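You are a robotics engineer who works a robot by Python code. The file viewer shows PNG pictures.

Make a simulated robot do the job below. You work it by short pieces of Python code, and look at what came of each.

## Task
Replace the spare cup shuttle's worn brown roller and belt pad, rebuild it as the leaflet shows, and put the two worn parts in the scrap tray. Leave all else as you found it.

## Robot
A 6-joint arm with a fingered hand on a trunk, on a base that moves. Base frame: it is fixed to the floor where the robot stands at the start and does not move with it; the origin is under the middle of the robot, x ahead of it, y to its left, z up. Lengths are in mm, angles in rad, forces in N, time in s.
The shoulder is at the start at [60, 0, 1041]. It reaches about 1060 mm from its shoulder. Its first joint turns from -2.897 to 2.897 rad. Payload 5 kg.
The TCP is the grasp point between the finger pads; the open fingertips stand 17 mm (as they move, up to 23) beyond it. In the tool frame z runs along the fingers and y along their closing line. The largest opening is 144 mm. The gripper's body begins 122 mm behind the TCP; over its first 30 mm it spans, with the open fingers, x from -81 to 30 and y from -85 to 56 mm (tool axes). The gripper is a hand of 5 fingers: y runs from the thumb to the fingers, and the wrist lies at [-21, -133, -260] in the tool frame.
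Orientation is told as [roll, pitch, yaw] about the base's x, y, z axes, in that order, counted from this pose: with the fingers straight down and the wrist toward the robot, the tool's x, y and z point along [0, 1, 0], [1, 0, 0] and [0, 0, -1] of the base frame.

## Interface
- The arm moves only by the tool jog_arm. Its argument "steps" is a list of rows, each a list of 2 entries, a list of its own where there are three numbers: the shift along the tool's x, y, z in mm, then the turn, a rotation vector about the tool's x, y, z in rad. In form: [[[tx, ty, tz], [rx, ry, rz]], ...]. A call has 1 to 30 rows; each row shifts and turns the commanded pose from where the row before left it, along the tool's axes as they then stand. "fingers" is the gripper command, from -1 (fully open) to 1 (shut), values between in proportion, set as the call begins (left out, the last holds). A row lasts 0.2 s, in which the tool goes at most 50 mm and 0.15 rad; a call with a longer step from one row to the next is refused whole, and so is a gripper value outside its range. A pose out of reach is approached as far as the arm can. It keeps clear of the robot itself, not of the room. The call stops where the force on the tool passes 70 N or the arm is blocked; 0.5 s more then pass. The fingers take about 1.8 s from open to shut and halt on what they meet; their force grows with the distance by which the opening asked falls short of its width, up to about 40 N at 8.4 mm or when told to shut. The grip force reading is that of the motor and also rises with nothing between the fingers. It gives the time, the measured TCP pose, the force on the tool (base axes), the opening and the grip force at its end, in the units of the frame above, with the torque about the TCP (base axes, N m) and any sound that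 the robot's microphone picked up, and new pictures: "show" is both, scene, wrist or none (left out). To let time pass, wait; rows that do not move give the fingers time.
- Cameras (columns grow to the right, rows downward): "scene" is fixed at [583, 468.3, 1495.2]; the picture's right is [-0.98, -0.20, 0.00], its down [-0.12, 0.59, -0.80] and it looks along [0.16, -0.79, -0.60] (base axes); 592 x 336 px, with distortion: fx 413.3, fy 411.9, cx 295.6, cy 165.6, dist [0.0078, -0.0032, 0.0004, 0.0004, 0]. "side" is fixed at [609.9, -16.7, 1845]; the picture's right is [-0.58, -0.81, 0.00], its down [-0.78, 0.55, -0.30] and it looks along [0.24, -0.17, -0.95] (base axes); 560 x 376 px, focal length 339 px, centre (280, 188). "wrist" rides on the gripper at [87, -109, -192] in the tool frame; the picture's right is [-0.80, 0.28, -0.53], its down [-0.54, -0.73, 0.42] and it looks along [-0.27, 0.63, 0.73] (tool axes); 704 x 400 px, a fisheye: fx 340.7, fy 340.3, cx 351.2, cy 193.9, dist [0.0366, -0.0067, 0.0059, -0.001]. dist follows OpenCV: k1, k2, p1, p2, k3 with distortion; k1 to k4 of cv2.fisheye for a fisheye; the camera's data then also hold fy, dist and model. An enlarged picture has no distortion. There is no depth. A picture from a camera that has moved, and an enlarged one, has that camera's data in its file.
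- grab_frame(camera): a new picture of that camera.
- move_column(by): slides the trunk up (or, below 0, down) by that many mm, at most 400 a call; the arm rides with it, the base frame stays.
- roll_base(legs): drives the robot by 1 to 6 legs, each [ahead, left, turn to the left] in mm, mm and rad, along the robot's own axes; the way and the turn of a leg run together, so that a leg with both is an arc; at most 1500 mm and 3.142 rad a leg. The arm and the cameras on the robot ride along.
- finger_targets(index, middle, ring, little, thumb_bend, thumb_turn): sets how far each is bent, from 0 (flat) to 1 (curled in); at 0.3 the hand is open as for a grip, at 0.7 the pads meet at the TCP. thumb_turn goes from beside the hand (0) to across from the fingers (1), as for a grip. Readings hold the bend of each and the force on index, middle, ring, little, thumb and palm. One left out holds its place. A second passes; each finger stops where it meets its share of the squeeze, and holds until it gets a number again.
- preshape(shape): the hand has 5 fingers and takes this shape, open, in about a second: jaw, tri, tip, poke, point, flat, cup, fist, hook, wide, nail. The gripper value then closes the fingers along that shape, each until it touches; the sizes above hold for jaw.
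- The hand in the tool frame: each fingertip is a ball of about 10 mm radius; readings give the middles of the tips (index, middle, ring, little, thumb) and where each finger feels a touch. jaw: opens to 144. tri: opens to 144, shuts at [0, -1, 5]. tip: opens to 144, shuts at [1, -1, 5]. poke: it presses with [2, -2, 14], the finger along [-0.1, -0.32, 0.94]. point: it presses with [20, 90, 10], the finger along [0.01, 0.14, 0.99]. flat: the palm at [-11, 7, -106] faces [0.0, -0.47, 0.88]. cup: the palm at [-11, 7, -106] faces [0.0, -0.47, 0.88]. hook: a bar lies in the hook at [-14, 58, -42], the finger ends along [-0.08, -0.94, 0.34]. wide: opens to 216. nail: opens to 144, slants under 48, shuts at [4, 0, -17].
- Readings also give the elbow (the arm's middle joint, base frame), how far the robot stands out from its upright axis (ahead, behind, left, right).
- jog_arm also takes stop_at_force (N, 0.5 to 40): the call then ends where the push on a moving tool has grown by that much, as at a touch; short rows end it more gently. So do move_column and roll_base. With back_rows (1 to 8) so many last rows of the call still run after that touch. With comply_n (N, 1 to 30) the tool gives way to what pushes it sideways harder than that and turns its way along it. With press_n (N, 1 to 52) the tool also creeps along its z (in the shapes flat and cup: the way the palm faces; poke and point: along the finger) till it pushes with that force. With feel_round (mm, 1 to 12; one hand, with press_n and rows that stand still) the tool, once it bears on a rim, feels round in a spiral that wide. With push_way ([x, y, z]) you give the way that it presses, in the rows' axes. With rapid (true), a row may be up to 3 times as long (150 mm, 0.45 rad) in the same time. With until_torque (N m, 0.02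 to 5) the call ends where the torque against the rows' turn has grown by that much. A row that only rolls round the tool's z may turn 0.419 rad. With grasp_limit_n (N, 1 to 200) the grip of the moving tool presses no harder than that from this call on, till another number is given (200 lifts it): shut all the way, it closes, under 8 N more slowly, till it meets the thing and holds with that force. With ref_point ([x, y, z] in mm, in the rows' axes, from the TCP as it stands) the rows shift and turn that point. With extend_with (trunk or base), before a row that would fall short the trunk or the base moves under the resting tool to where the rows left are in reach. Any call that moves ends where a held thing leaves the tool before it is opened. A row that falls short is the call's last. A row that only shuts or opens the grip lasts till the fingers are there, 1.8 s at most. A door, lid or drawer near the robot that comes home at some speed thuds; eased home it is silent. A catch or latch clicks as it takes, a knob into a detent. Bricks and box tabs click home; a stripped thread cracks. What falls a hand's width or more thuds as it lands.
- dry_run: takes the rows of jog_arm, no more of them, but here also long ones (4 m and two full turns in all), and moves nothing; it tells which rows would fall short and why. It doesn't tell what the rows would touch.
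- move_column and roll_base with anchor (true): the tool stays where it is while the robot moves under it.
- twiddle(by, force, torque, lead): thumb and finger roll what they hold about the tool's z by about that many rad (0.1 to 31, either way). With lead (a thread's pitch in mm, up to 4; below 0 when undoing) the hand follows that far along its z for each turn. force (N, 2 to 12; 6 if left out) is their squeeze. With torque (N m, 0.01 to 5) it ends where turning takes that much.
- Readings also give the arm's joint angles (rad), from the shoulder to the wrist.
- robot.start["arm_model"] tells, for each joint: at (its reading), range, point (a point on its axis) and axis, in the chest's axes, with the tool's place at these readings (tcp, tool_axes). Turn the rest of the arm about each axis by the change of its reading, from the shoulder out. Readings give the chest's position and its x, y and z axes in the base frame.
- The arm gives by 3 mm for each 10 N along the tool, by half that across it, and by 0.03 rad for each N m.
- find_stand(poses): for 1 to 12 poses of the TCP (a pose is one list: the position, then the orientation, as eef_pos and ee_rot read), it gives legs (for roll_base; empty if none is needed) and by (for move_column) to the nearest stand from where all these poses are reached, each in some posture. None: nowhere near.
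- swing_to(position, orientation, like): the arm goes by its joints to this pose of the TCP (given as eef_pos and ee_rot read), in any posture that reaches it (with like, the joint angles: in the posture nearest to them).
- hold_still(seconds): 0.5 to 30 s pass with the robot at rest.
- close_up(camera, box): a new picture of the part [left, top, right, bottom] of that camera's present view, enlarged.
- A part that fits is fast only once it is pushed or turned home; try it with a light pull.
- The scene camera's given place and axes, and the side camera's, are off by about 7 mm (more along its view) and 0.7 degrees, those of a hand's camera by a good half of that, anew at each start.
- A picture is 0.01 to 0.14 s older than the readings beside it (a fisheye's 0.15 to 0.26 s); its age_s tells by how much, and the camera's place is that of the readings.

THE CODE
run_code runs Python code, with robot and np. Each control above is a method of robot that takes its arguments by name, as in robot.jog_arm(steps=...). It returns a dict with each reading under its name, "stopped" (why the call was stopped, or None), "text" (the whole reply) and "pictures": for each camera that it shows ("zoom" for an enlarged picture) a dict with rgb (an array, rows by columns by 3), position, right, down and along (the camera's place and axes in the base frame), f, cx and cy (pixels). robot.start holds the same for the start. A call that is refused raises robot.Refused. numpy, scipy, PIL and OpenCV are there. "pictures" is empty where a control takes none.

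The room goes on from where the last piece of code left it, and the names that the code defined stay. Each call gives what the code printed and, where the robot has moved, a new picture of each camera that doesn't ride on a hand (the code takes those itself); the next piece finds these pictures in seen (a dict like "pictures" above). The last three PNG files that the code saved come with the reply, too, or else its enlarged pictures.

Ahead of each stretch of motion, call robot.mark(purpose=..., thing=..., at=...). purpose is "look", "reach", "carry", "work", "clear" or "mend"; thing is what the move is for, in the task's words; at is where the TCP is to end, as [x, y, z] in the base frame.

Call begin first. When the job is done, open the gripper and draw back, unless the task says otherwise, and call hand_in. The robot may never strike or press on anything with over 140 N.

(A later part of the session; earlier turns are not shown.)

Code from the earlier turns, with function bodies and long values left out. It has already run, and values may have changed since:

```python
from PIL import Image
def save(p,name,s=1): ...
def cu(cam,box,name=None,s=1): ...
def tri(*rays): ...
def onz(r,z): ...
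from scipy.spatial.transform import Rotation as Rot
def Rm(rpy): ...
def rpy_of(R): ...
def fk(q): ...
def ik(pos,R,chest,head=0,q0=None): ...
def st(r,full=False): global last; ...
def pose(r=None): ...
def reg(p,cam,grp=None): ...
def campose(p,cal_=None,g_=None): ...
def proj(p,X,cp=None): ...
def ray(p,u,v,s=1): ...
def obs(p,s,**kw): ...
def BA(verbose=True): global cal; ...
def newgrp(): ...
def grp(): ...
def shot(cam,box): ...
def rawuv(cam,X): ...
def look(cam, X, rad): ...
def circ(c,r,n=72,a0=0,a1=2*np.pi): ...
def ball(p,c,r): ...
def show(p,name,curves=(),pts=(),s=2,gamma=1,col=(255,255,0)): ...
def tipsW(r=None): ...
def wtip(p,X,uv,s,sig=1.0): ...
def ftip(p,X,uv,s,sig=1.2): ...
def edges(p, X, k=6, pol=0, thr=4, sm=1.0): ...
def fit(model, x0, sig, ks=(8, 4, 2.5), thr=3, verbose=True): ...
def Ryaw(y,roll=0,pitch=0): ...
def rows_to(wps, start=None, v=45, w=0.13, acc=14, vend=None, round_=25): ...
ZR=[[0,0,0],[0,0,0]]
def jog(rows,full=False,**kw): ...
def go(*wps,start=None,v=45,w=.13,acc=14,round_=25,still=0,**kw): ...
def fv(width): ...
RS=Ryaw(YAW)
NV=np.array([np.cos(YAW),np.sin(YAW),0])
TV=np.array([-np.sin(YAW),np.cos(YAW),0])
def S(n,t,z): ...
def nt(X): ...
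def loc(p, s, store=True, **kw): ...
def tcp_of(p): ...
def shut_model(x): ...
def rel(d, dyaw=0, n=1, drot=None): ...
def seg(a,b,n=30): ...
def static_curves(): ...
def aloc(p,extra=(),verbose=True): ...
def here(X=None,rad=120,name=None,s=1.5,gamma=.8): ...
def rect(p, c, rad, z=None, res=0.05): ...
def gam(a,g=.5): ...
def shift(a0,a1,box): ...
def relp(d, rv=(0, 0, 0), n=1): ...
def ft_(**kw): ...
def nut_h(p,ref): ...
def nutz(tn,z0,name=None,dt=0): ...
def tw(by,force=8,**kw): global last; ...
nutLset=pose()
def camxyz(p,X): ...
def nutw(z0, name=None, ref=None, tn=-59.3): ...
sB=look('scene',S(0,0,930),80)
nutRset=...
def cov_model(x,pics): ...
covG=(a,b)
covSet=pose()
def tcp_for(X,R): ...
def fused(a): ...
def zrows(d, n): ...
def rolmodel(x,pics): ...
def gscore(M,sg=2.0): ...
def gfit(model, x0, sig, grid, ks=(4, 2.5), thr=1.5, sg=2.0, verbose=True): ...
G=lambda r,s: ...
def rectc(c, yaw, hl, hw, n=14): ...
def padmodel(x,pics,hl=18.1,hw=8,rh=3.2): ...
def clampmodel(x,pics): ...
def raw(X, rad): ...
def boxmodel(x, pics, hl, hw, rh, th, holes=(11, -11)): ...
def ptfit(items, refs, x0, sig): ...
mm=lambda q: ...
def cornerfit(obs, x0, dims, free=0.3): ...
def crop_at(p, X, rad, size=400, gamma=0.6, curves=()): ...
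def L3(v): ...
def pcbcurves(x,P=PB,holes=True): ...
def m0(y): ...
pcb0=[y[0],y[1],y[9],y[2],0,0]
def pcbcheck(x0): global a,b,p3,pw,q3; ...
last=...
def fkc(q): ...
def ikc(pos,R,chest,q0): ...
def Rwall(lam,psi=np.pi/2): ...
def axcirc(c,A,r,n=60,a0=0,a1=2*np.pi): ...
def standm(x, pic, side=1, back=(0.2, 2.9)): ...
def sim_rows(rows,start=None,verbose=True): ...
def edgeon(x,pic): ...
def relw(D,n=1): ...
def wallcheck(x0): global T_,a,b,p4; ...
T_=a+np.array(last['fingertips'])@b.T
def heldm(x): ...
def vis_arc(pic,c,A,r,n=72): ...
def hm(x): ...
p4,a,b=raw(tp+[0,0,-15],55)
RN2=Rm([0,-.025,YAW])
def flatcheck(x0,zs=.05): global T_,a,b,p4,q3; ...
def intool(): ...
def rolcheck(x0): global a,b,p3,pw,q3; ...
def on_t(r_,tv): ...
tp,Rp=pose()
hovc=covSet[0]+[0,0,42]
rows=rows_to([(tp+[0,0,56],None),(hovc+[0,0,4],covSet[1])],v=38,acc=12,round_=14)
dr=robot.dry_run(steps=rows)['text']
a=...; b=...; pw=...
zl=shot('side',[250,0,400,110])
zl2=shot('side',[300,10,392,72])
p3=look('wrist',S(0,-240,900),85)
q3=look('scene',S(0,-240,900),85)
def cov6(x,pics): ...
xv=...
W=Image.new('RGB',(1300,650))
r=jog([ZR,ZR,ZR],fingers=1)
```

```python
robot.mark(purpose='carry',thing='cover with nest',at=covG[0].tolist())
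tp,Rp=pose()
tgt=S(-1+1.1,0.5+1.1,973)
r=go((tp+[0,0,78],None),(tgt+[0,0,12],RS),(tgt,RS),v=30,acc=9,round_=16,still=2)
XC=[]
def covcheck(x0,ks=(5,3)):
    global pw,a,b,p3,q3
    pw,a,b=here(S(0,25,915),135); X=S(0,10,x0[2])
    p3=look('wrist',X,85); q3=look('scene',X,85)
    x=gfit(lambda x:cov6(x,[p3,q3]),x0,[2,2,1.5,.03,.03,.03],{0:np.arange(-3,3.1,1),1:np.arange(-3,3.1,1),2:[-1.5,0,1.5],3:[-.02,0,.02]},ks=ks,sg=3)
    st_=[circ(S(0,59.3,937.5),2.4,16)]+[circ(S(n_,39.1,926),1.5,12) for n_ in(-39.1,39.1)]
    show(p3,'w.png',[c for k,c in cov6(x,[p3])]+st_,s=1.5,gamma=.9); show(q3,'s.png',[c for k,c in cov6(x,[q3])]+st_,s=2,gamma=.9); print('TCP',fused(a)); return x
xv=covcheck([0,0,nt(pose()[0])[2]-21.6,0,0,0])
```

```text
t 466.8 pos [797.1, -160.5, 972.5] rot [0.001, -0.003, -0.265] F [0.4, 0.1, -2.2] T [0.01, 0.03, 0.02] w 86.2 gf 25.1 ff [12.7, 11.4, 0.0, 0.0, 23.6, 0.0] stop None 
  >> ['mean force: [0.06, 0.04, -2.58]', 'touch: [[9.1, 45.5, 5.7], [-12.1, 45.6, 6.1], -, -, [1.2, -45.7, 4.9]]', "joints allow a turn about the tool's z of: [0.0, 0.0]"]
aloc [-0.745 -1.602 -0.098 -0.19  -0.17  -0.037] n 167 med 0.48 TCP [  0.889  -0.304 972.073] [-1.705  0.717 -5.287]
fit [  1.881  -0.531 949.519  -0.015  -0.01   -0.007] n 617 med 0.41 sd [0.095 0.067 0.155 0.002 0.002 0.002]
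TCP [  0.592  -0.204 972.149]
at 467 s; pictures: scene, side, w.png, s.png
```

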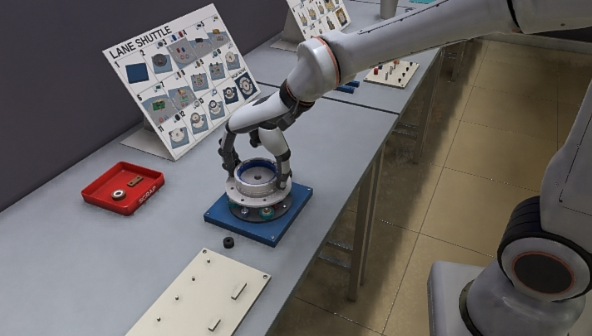

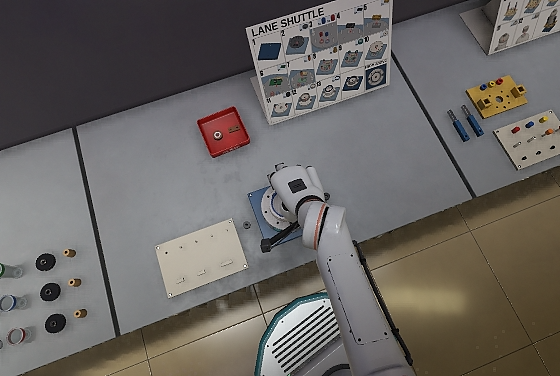

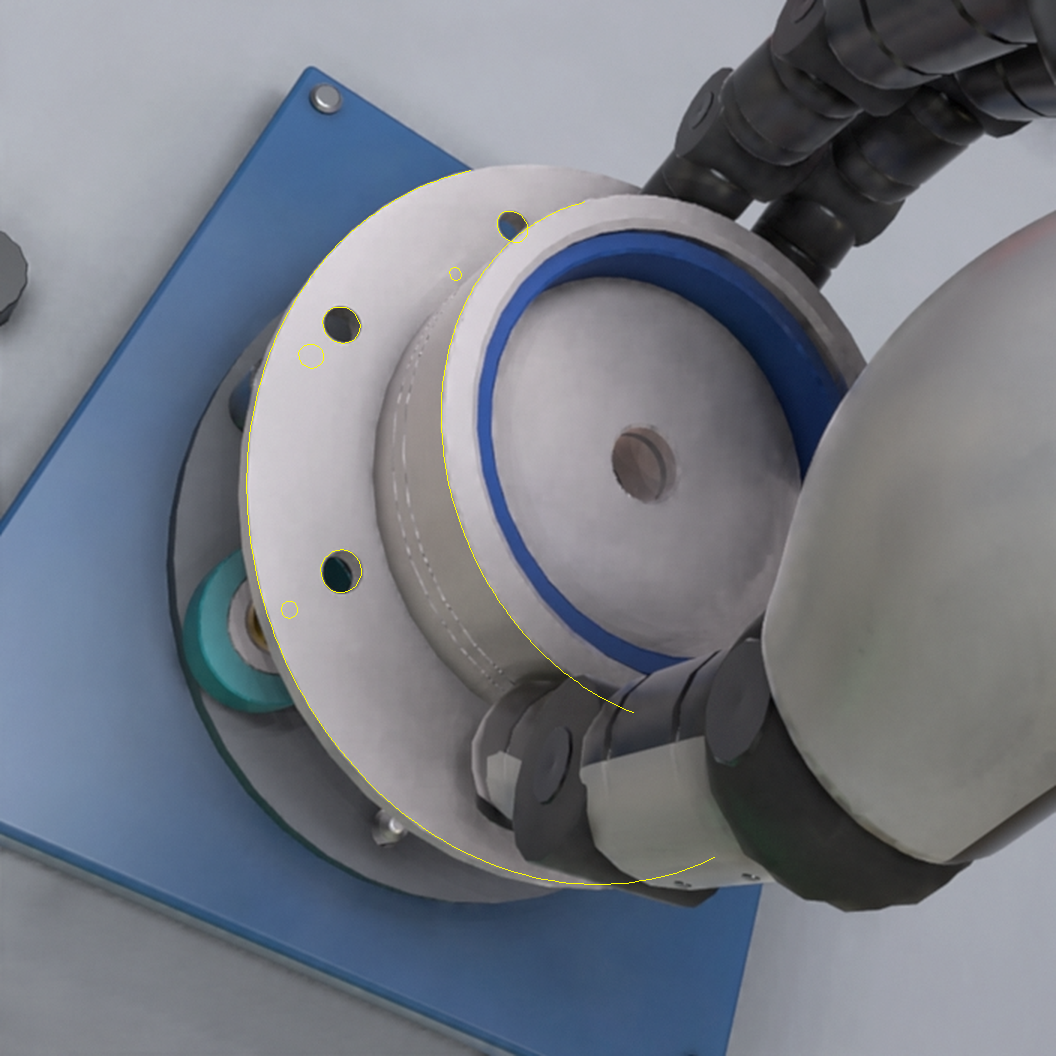

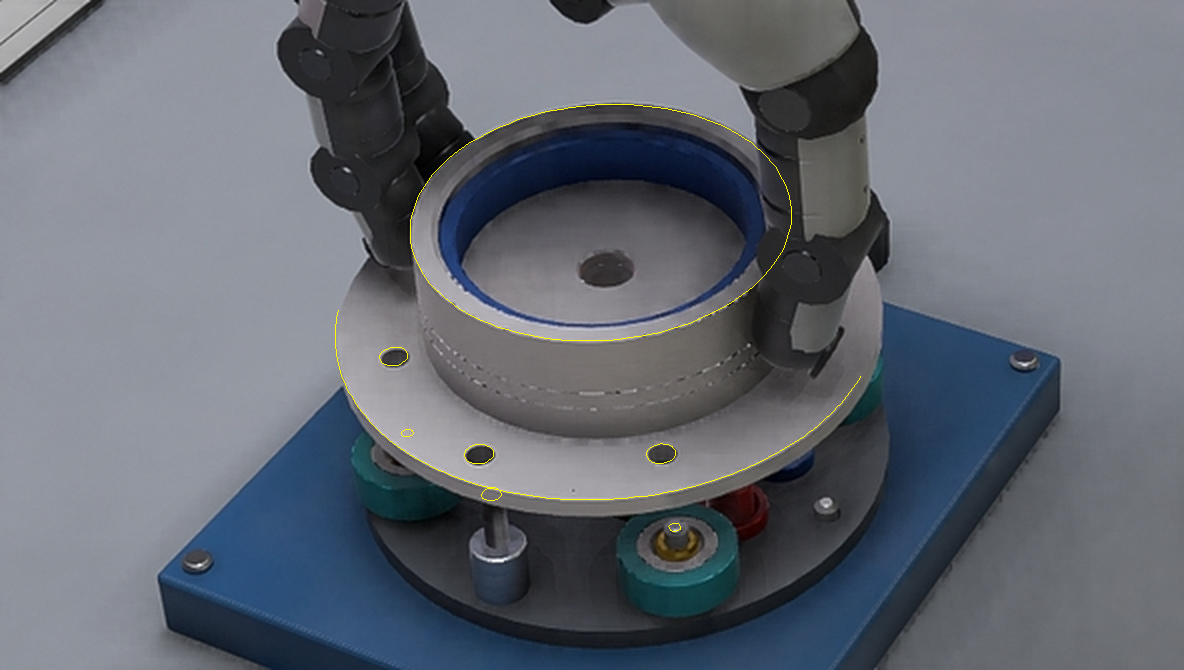

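```python
ref=b.T@(S(*xv[:3])-a)
r=jog(relp((-1.9,.4,-2.2),(.007,.004,.016),n=2)+[ZR,ZR],ref_point=ref.round(2).tolist())
xv=covcheck([0,0,947.3,0,0,0])
```

```text
t 467.9 pos [795.5, -160.7, 970.8] rot [-0.002, 0.001, -0.251] F [-0.2, 0.5, -2.2] T [-0.02, -0.02, -0.01] w 86.1 gf 25.1 ff [12.0, 11.6, 0.1, 0.0, 23.4, 0.1] stop None 
  >> ['mean force: [-0.22, 0.11, -2.35]', 'touch: [[9.6, 46.3, 6.1], [-11.6, 45.6, 5.8], -, -, [1.0, -46.4, 5.3]]', "joints allow a turn about the tool's z of: [0.0, 0.0]"]
aloc [-0.349 -0.169 -0.364 -0.54   0.179  0.29 ] n 161 med 0.48 TCP [ -0.897  -0.222 969.751] [-2.02   1.492  9.46 ]
fit [ -0.387  -0.177 948.481   0.005  -0.013  -0.004] n 621 med 0.26 sd [0.078 0.055 0.134 0.002 0.002 0.002]
TCP [ -1.121  -0.294 970.2  ]
at 468 s; pictures: scene, side, w.png, s.png
```

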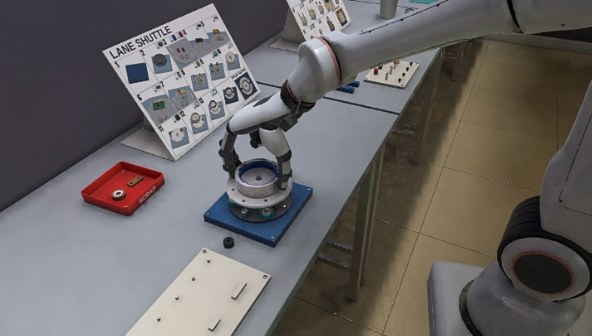

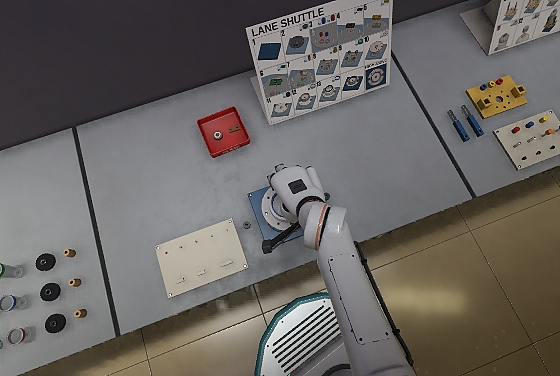

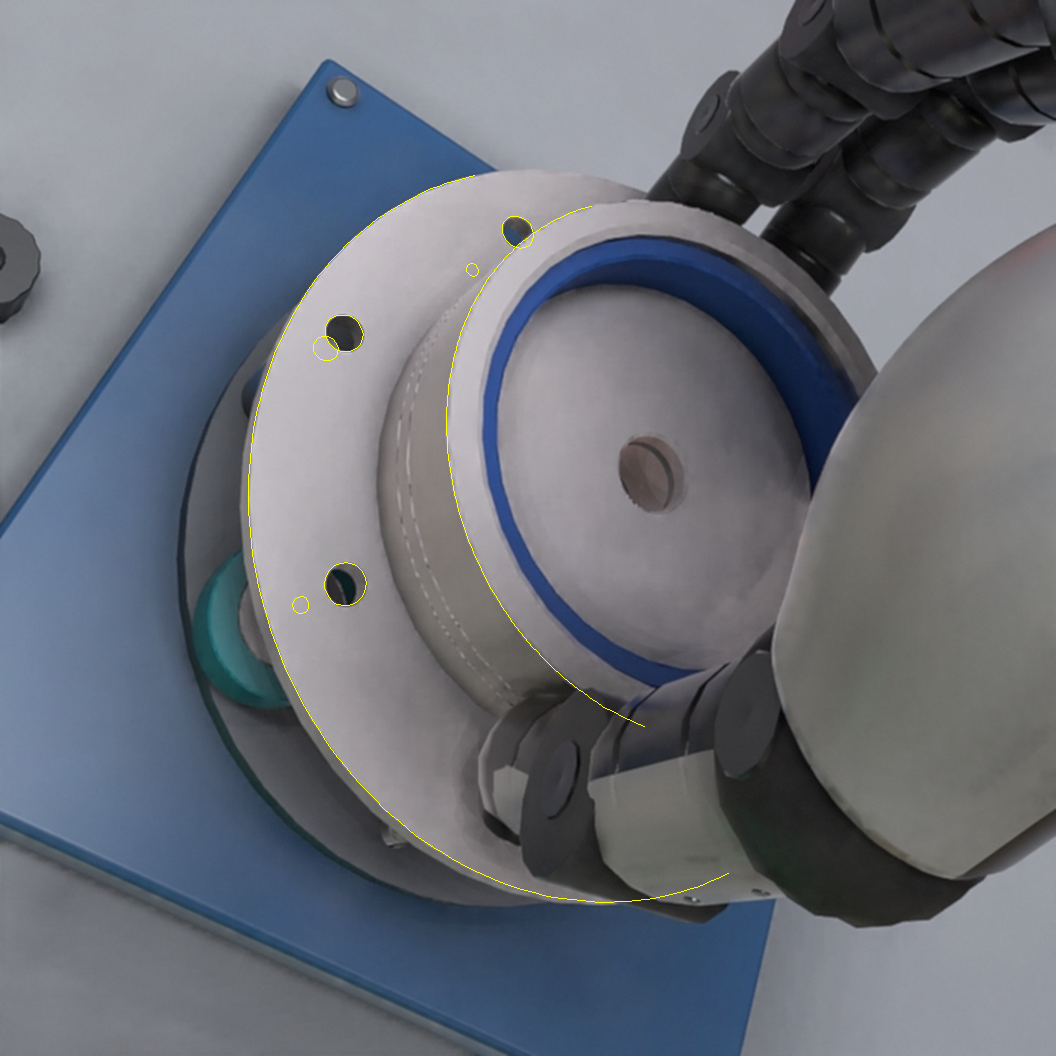

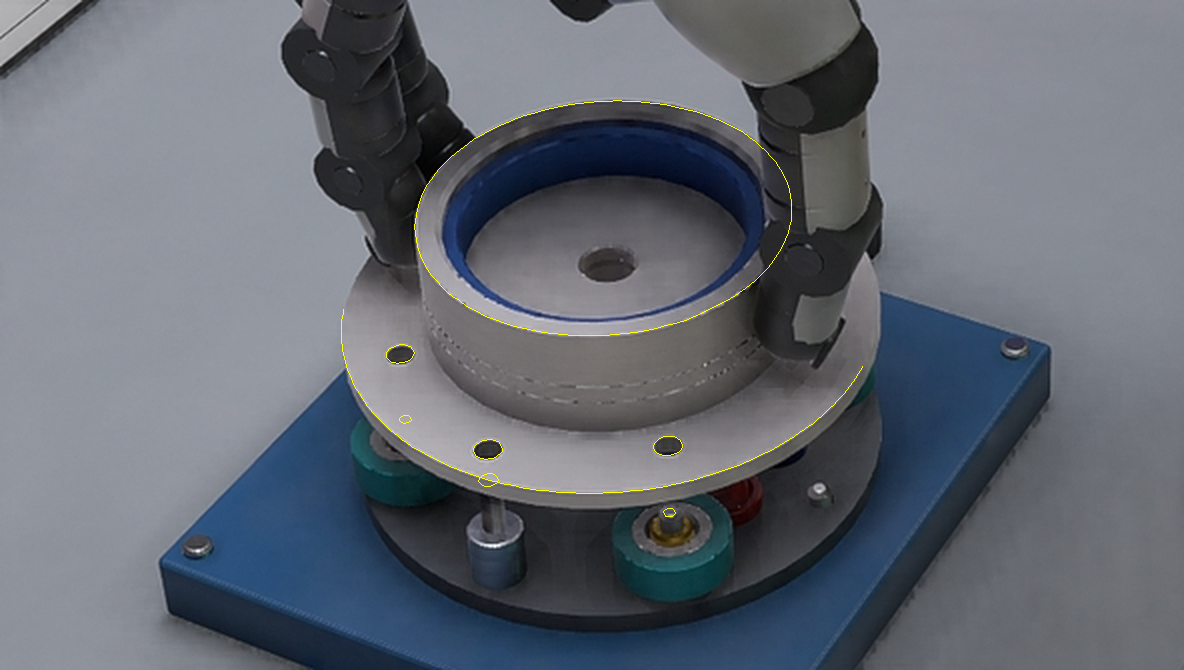

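```python
r=jog(relp((.2,0,-2),(.004,0,-.002))+relp((0,0,-22),n=11),stop_at_force=5)
xv=covcheck([0,0,nt(pose()[0])[2]-22.2,0,0,0])
```

```text
t 471.0 pos [796.3, -161.2, 948.9] rot [0.007, 0.004, -0.254] F [1.0, 1.1, 0.1] T [-0.02, -0.01, -0.03] w 86.1 gf 25.0 ff [12.3, 12.0, 0.0, 0.1, 23.2, 0.0] stop stopped in row 12: the force on the tool changed by as much as was asked; the commanded pose now lies on the row's line, as far along as the tool got 
  >> ['touch: [[10.1, 46.0, 6.2], [-11.8, 46.5, 6.3], -, -, [0.4, -45.7, 3.2]]', "joints allow a turn about the tool's z of: [0.0, 0.0]"]
aloc [-1.696 -0.101 -1.193  0.005  0.529  0.062] n 167 med 0.40 TCP [ -0.737   0.172 948.354] [5.78  5.068 7.637]
fit [ -0.313  -0.154 927.41    0.011  -0.008  -0.002] n 628 med 0.25 sd [0.075 0.053 0.136 0.002 0.002 0.002]
TCP [ -0.776  -0.068 948.502]
at 471 s; pictures: scene, side, w.png, s.png
```

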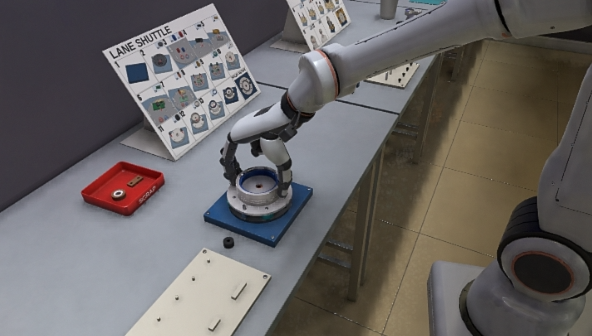

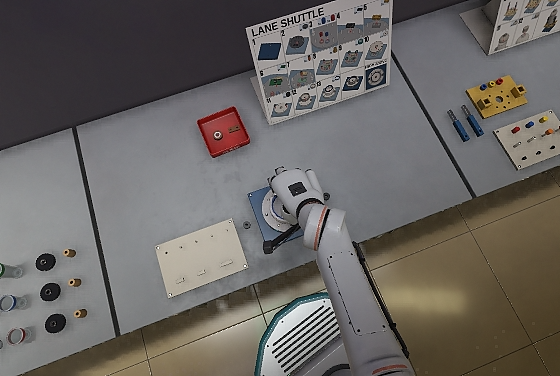

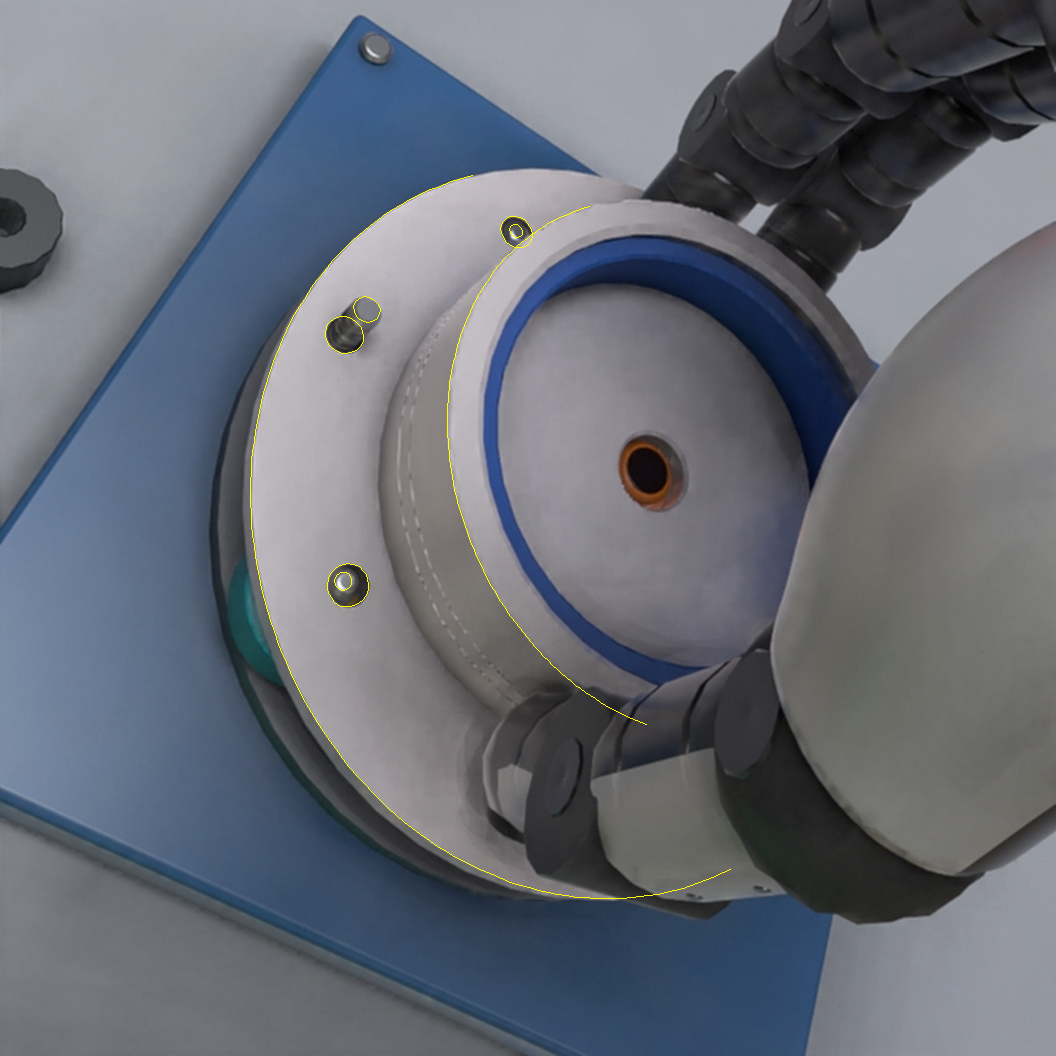

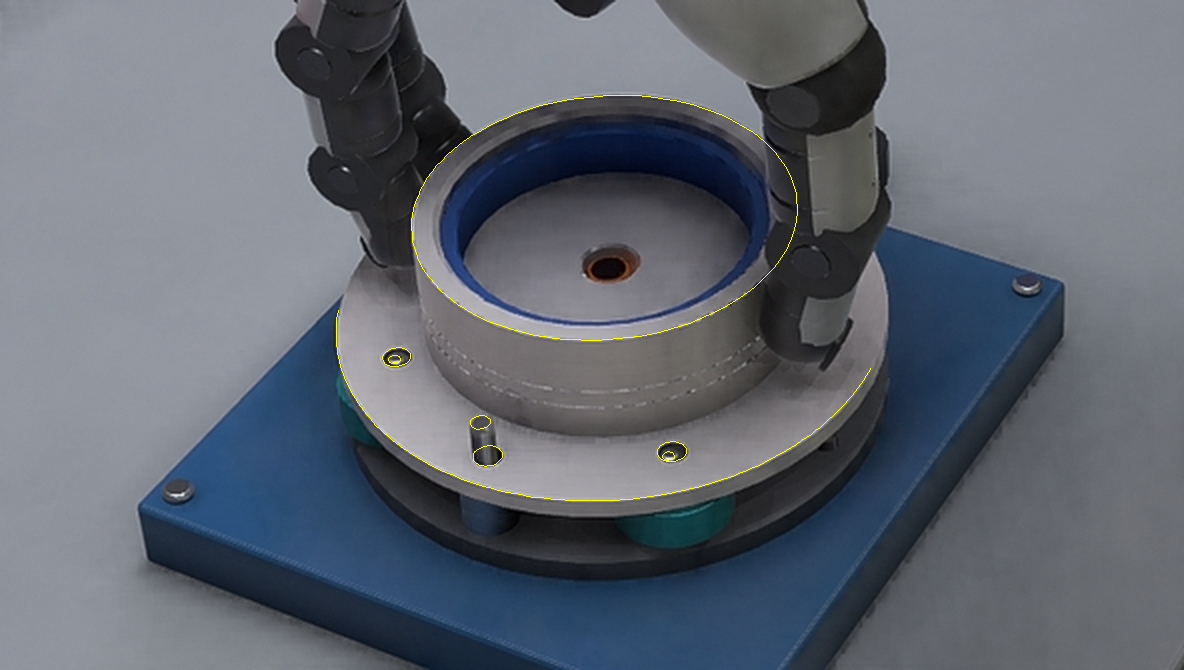

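```python
robot.mark(purpose='work',thing='cover with nest',at=covG[0].tolist())
r=jog([ZR]*6,press_n=10)
xv=covcheck([0,0,927.2,0,0,0])
W=Image.new('RGB',(1300,650)); W.paste(crop_at(sB,S(0,25,935),60,650,gamma=1),(0,0)); W.paste(crop_at(q3,S(0,25,935),60,650,gamma=1),(650,0)); W.save('cmp.png')
print(fit(lambda x:cov6(x,[sB]),[0,0,927.4,0,0,0],[2,.02,1.5,.03,.03,.03],ks=(4,3),thr=1.5,verbose=False),fit(lambda x:cov6(x,[q3]),[0,0,927.4,0,0,0],[2,.02,1.5,.03,.03,.03],ks=(4,3),thr=1.5,verbose=False))
```

```text
t 472.4 pos [796.1, -160.9, 948.2] rot [0.005, 0.001, -0.249] F [-0.4, 0.9, 7.8] T [0.04, -0.01, 0.02] w 86.1 gf 25.1 ff [12.3, 11.6, 0.0, 0.0, 24.2, 0.0] stop None 
  >> ['mean force: [-0.09, 1.01, 5.75]', 'touch: [[9.5, 46.2, 6.2], [-12.4, 46.7, 5.7], -, -, [0.0, -45.7, 4.6]]', "joints allow a turn about the tool's z of: [0.0, 0.0]"]
aloc [-0.399  0.406 -0.964  0.045  0.372  0.085] n 165 med 0.35 TCP [ -0.461   0.071 947.864] [4.449 2.623 9.907]
fit [ -0.113  -0.311 927.144   0.011  -0.005  -0.002] n 630 med 0.22 sd [0.075 0.054 0.123 0.002 0.002 0.002]
TCP [ -0.637  -0.084 947.886]
[ -0.308   0.004 926.922   0.004  -0.015  -0.004] [ -0.407   0.001 927.521   0.01   -0.006  -0.001]
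at 472 s; pictures: scene, side, w.png, s.png, cmp.png
```

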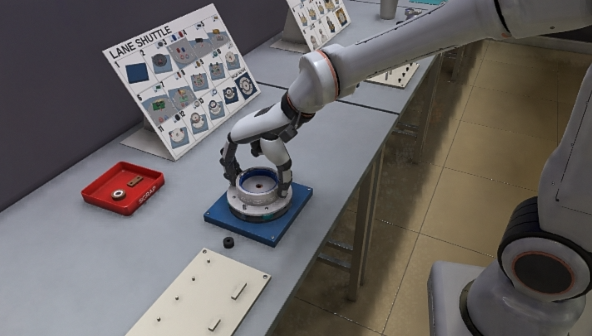

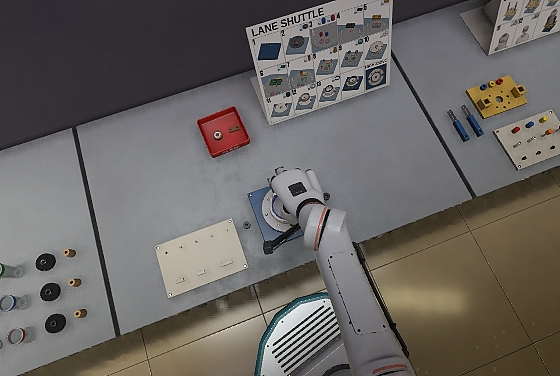

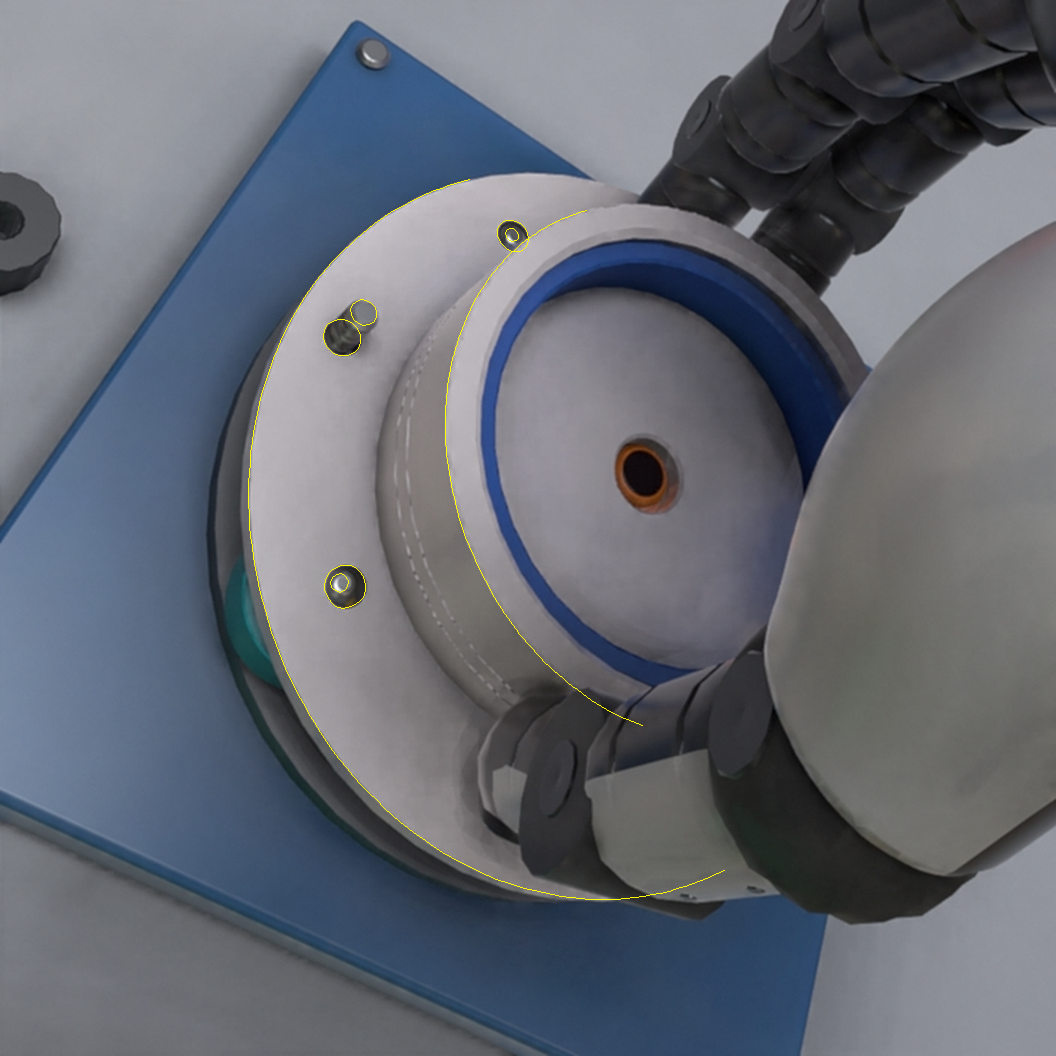

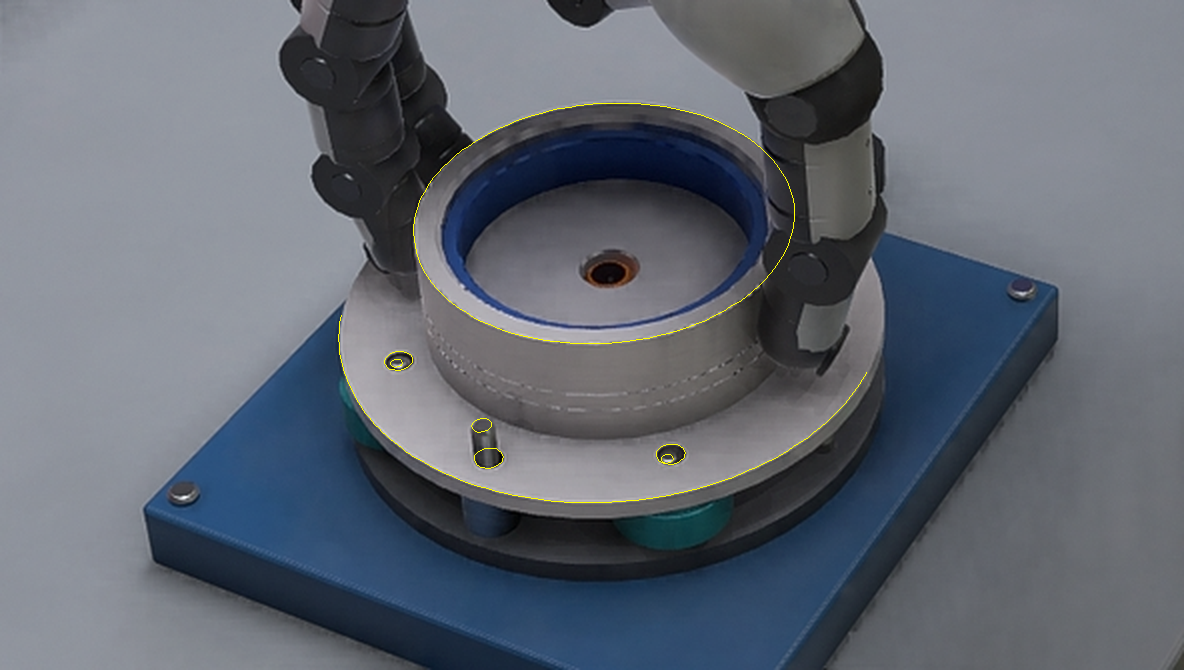

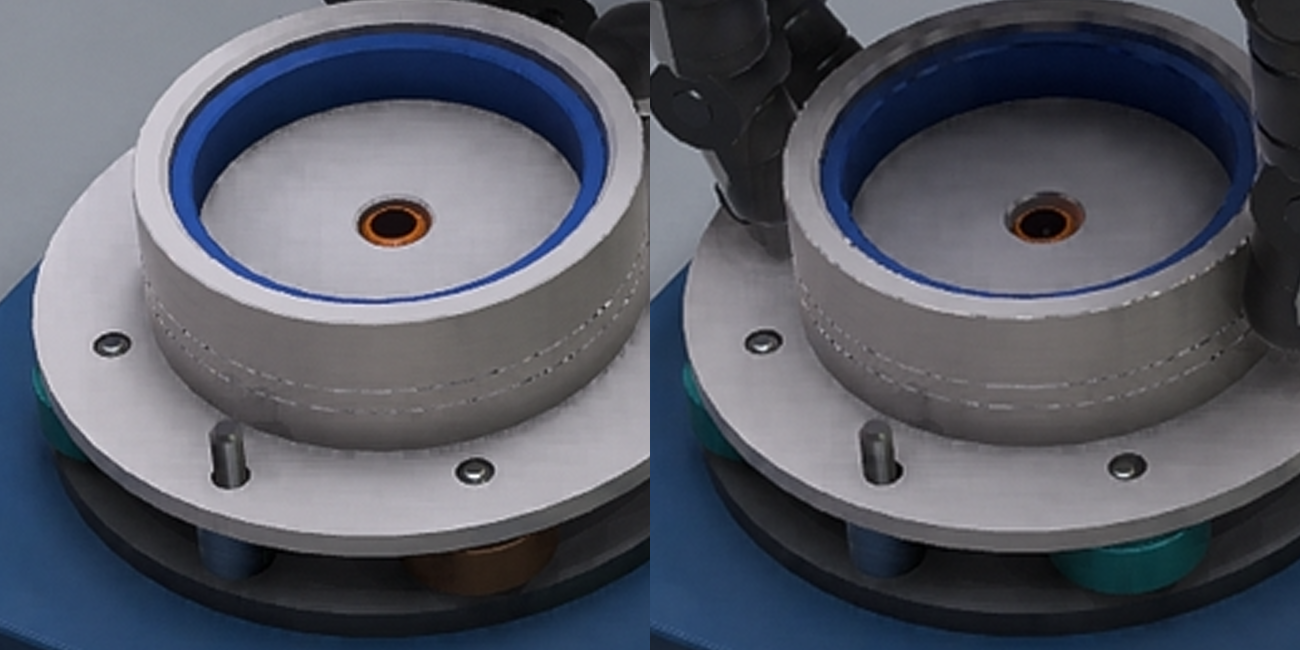

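```python
def nutm(x,pics):
    Rr=Rot.from_rotvec(x[3]*NV+x[4]*TV).as_matrix()
    return [(q_,circ([0,0,0],r_,40)@Rr.T+S(*x[:3])) for q_ in pics for r_ in (10.2,3.6)]
nuts={}
W=Image.new('RGB',(1280,320))
for i,(k,x0) in enumerate(dict(L=[.5,122,893.8,0,0],R=[-1.6,-125,893.8,0,0]).items()):
    pics=[look(c,S(*x0[:3]),30) for c in('scene','side')]
    nuts[k]=gfit(lambda x:nutm(x,pics[1:]),x0,[2,2,.05,.002,.002],{0:np.arange(-4,4.1,1),1:np.arange(-4,4.1,1)},ks=(5,3),sg=3)
    for j,pp in enumerate(pics): W.paste(crop_at(pp,S(*x0[:3]),22,320,curves=[c for _,c in nutm(nuts[k],[pp])]),((2*i+j)*320,0))
W.save('cmp.png'); print(nutLset,nutRset)
```

```text
fit [  0.551 121.4   893.802   0.     -0.001] n 79 med 0.8 sd [0.091 0.104 0.107 0.004 0.005]
fit [  -1.658 -125.059  893.802   -0.      -0.   ] n 78 med 1.0 sd [0.097 0.118 0.107 0.004 0.004]
(array([828.7, -46.5, 875.2]), array([[ 0.259,  0.966, -0.001],
       [ 0.966, -0.259,  0.   ],
       [ 0.   , -0.001, -1.   ]])) (array([ 764.7, -285.4,  873.5]), array([[ 0.26 ,  0.965,  0.018],
       [ 0.966, -0.26 ,  0.005],
       [ 0.009,  0.016, -1.   ]]))
at 472 s; pictures: cmp.png
```

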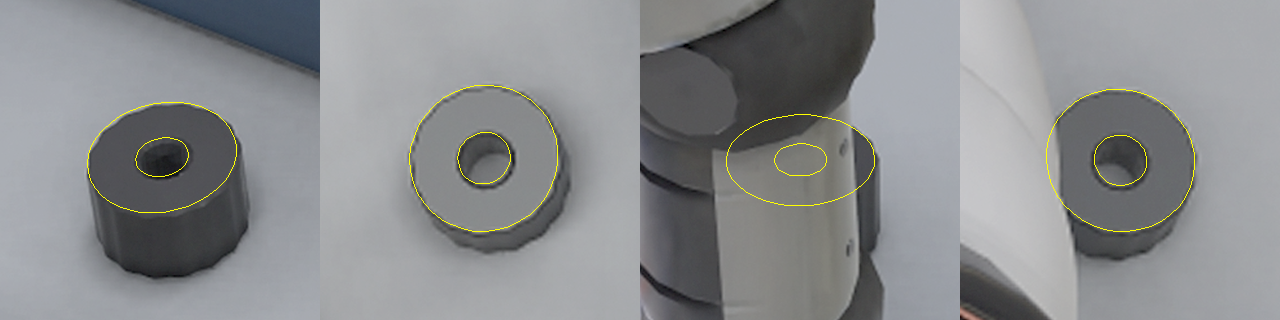

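```python
robot.mark(purpose='clear',thing='cover with nest',at=S(0,0,985).tolist())
r=jog(relp((0,0,2.5))+[ZR,ZR],fingers=fv(112))
PR=np.array([2.6,-1.2,-17.5])
nR=S(*nuts['R'][:3]); tgt=nR-RN2@PR
robot.mark(purpose='reach',thing='right thumb nut',at=tgt.tolist())
tp,Rp=pose(); h=tgt+L3([.8,.8,0]); h[2]=945
r=go((tp+[0,0,40],None),(h+[0,0,38],RN2),(h,RN2),v=35,acc=12,round_=18)
r=robot.preshape(shape='nail'); st(r); newgrp()
r=jog([ZR]*2+zrows((0,0,-22),4),fingers=fv(30),grasp_limit_n=200)
print(r['fingertips'])
```

```text
t 473.5 pos [796.2, -159.3, 947.4] rot [0.007, 0.006, -0.252] F [-0.4, 0.1, 0.6] T [0.0, 0.0, 0.01] w 109.8 gf 0.0 ff [0.0, 0.0, 0.0, 0.0, 0.1, 0.0] stop None 
  >> ['mean force: [0.59, -0.35, 1.13]', "joints allow a turn about the tool's z of: [0.0, 0.0]"]
t 475.8 pos [763.7, -284.5, 943.9] rot [0.0, -0.027, -0.261] F [-0.5, 0.6, 0.3] T [-0.01, 0.0, 0.01] w 113.1 gf 0.1 ff [0.1, 0.0, 0.0, 0.0, 0.0, 0.0] stop None 
  >> ["joints allow a turn about the tool's z of: [0.0, -1.745]"]
t 476.7 pos [763.7, -284.4, 944.2] rot [0.0, -0.027, -0.262] F [-0.4, 0.0, -0.7] T [0.02, -0.03, -0.01] w 138.1 gf 0.0 ff [0.0, 0.0, 0.0, 0.1, 0.0, 0.1] stop None 
t 480.1 pos [764.2, -286.0, 921.7] rot [-0.001, -0.027, -0.261] F [-0.3, 0.1, 0.5] T [0.02, 0.02, 0.03] w 27.4 gf 0.0 ff [0.0, 0.1, 0.0, 0.0, 0.1, 0.0] stop None 
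  >> ["joints allow a turn about the tool's z of: [0.0, -1.745]"]
[[2.3, 25.4, -15.7], [-11.3, -6.6, -67.0], [-35.0, -9.5, -77.8], [-52.2, -11.4, -86.8], [2.7, -25.9, -18.2]]
at 480 s; pictures: scene, side
```

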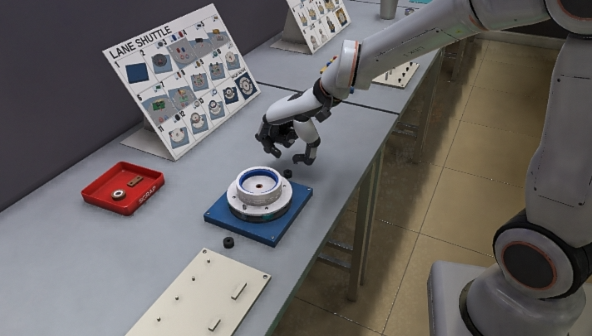

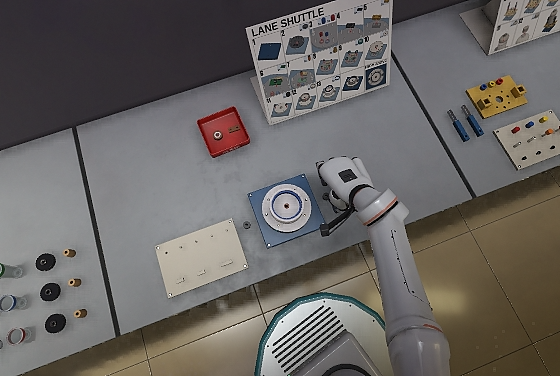

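```python
r=jog(zrows((0,0,-31),3)+[ZR,ZR])
def nutcheck(x0,zs=.05,useS=False,rad=32):
    global p4,q3,a,b,T_
    X=S(*x0[:3]); p4,a,b=raw(X,rad); T_=a+np.array(last['fingertips'])@b.T
    x=gfit(lambda x:nutm(x,[p4]),x0,[3,3,zs,.003 if zs<.1 else .04,.003 if zs<.1 else .04],{0:np.arange(-3,3.1,.75),1:np.arange(-3,3.1,.75)},ks=(7,4),sg=4,thr=1)
    print('nut in tool',b.T@(S(*x[:3])-a),'tips',np.array(last['fingertips'])[[0,4]].tolist(),'TCP',nt(a),nt(pose()[0]))
    show(p4,'w2.png',[c for k,c in nutm(x,[p4])]+[ball(p4,T_[i],9.5) for i in (0,4)],s=1.2,gamma=.55); return x
xn=nutcheck([-1.7,-125,893.8,0,0])
q3=look('scene',S(0,0,930),80); z3=look('side',S(0,0,930),80)
print(fit(lambda x:cov6(x,[q3])+[(z3,c) for k,c in cov6(x,[q3])],[0,0,927.4,0,0,0],[2,2,1.5,.03,.03,.03],ks=(4,3),thr=1.5,verbose=False))
stc=[circ(S(0,s_*59.3,937.5),2.4,16) for s_ in(1,-1)]
show(q3,'s.png',stc,s=2,gamma=1); show(z3,'z1.png',stc,s=2,gamma=1.2)
```

```text
t 481.2 pos [764.7, -284.4, 891.9] rot [-0.002, -0.027, -0.261] F [-1.4, 1.4, 1.1] T [0.02, -0.01, 0.0] w 27.4 gf 0.1 ff [0.1, 0.0, 0.1, 0.1, 0.1, 0.1] stop None 
  >> ['mean force: [-0.04, -0.22, -0.35]', "joints allow a turn about the tool's z of: [0.0, -1.745]"]
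fit [  -1.098 -124.423  893.804   -0.001   -0.031] n 64 med 1.15 sd [0.088 0.08  0.108 0.007 0.013]
nut in tool [ 3.17  -1.372 -2.432] tips [[2.3, 25.4, -15.7], [3.6, -27.6, -18.4]] TCP [   0.331 -127.602  891.416] [   1.426 -126.869  891.9  ]
[ -0.389  -0.263 927.191   0.008  -0.004  -0.   ]
at 481 s; pictures: scene, side, w2.png, s.png, z1.png
```

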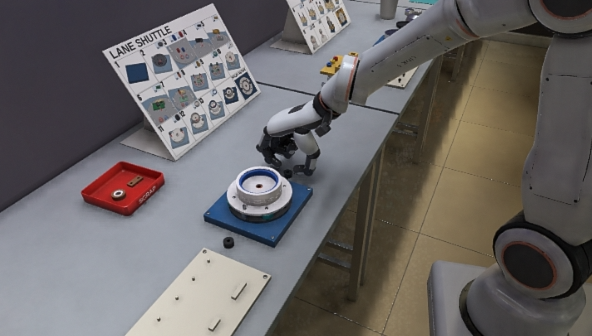

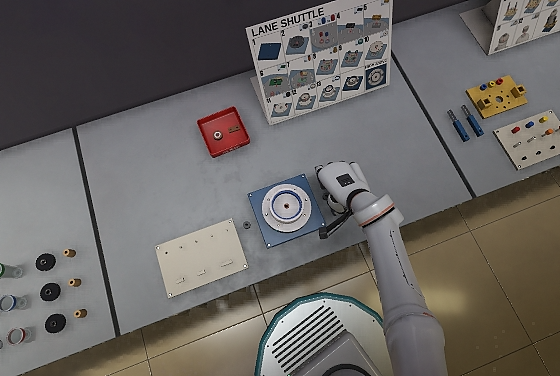

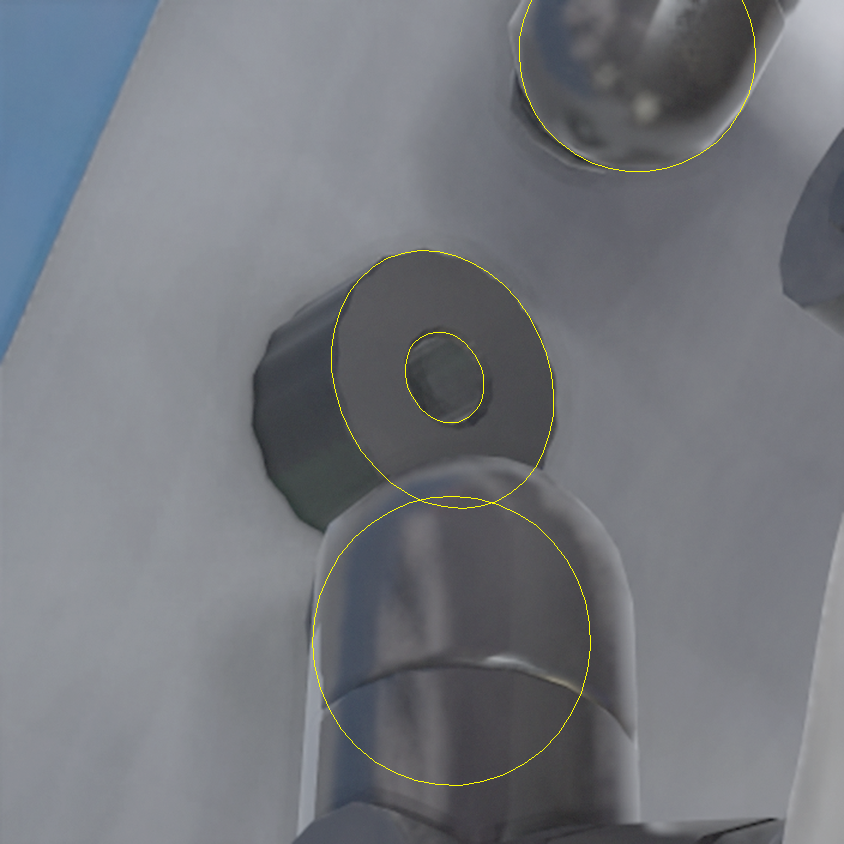

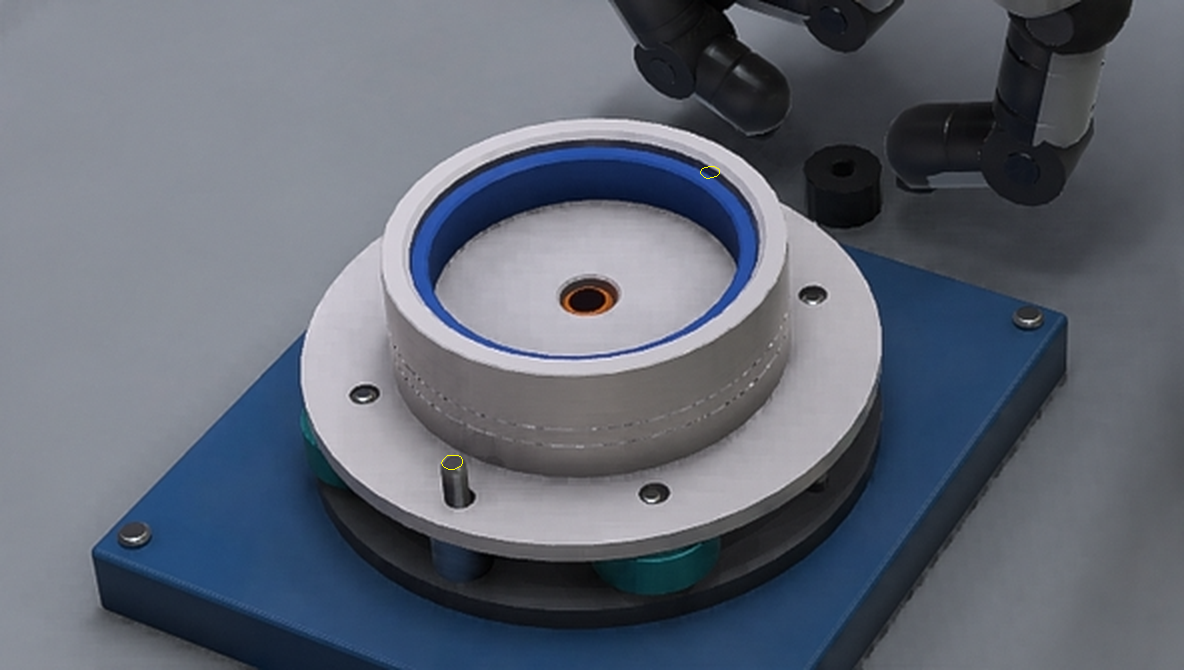

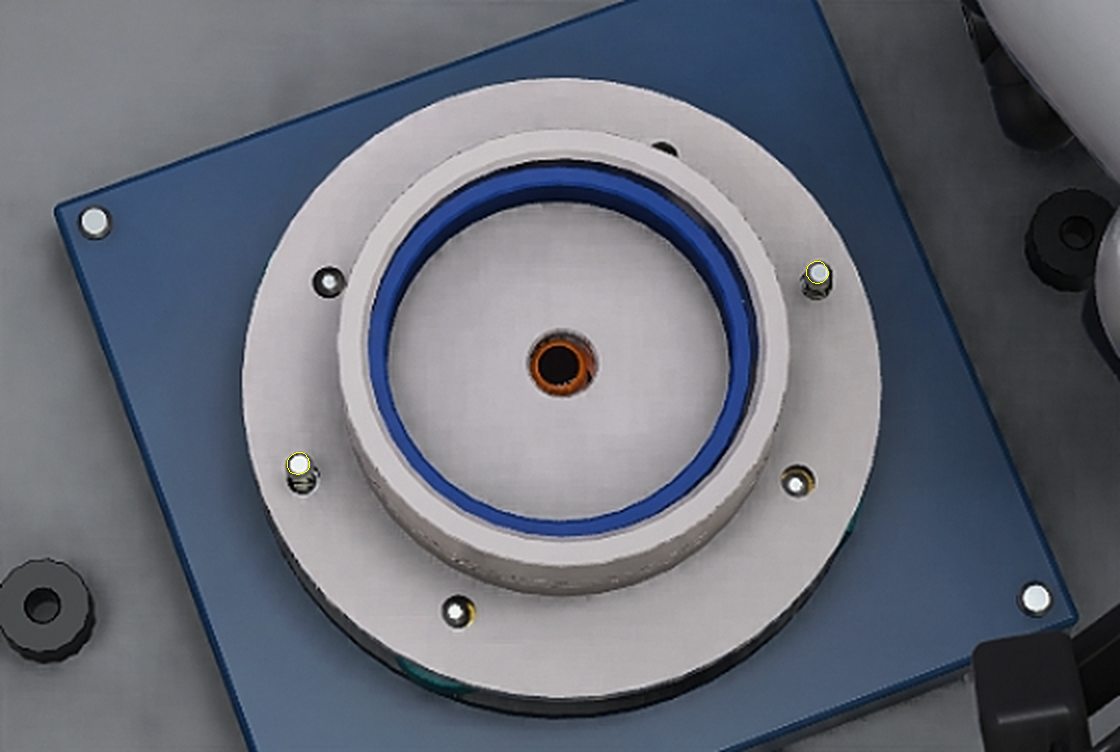

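```python
r=jog(relp((0,.5,-13),n=2))
r=jog(relp((0,0,-6.5),n=4),stop_at_force=2)
r=jog([ZR]*6,fingers=1,grasp_limit_n=5,press_n=3)
xn=nutcheck([xn[0],xn[1],893.8,0,0])
```

```text
t 481.9 pos [765.2, -285.1, 879.3] rot [0.001, -0.026, -0.261] F [-0.2, 0.4, 0.4] T [0.03, 0.0, -0.03] w 27.4 gf 0.0 ff [0.0, 0.0, 0.0, 0.0, 0.0, 0.0] stop None 
  >> ["joints allow a turn about the tool's z of: [0.0, -1.745]"]
t 483.3 pos [765.0, -285.2, 874.2] rot [-0.001, -0.028, -0.261] F [1.5, -1.4, 1.3] T [-0.02, -0.02, -0.04] w 27.6 gf 0.0 ff [1.4, 0.1, 0.1, 0.1, 0.0, 0.1] stop stopped in row 4: the force on the tool changed by as much as was asked; the commanded pose now lies on the row's line, as far along as the tool got 
  >> ['touch: [[9.4, 19.7, -4.6], -, -, -, -]', "joints allow a turn about the tool's z of: [0.0, -1.745]"]
t 486.1 pos [765.3, -286.2, 873.2] rot [-0.001, -0.028, -0.261] F [-1.1, 0.1, 2.9] T [-0.01, 0.0, 0.03] w 17.3 gf 5.1 ff [4.7, 0.0, 0.0, 0.0, 4.5, 0.0] stop None 
  >> ['mean force: [-0.05, -0.02, 3.06]', 'touch: [[5.1, 9.5, -14.8], -, -, -, [2.7, -11.8, -16.8]]', "joints allow a turn about the tool's z of: [0.175, -1.745]"]
fit [   0.858 -124.454  893.803   -0.      -0.014] n 67 med 0.95 sd [0.088 0.077 0.107 0.006 0.01 ]
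nut in tool [  3.229  -0.883 -21.044] tips [[3.4, 17.1, -17.1], [2.8, -20.0, -18.4]] TCP [   2.253 -127.7    872.789] [   2.47  -128.454  873.2  ]
at 486 s; pictures: scene, side, w2.png
```

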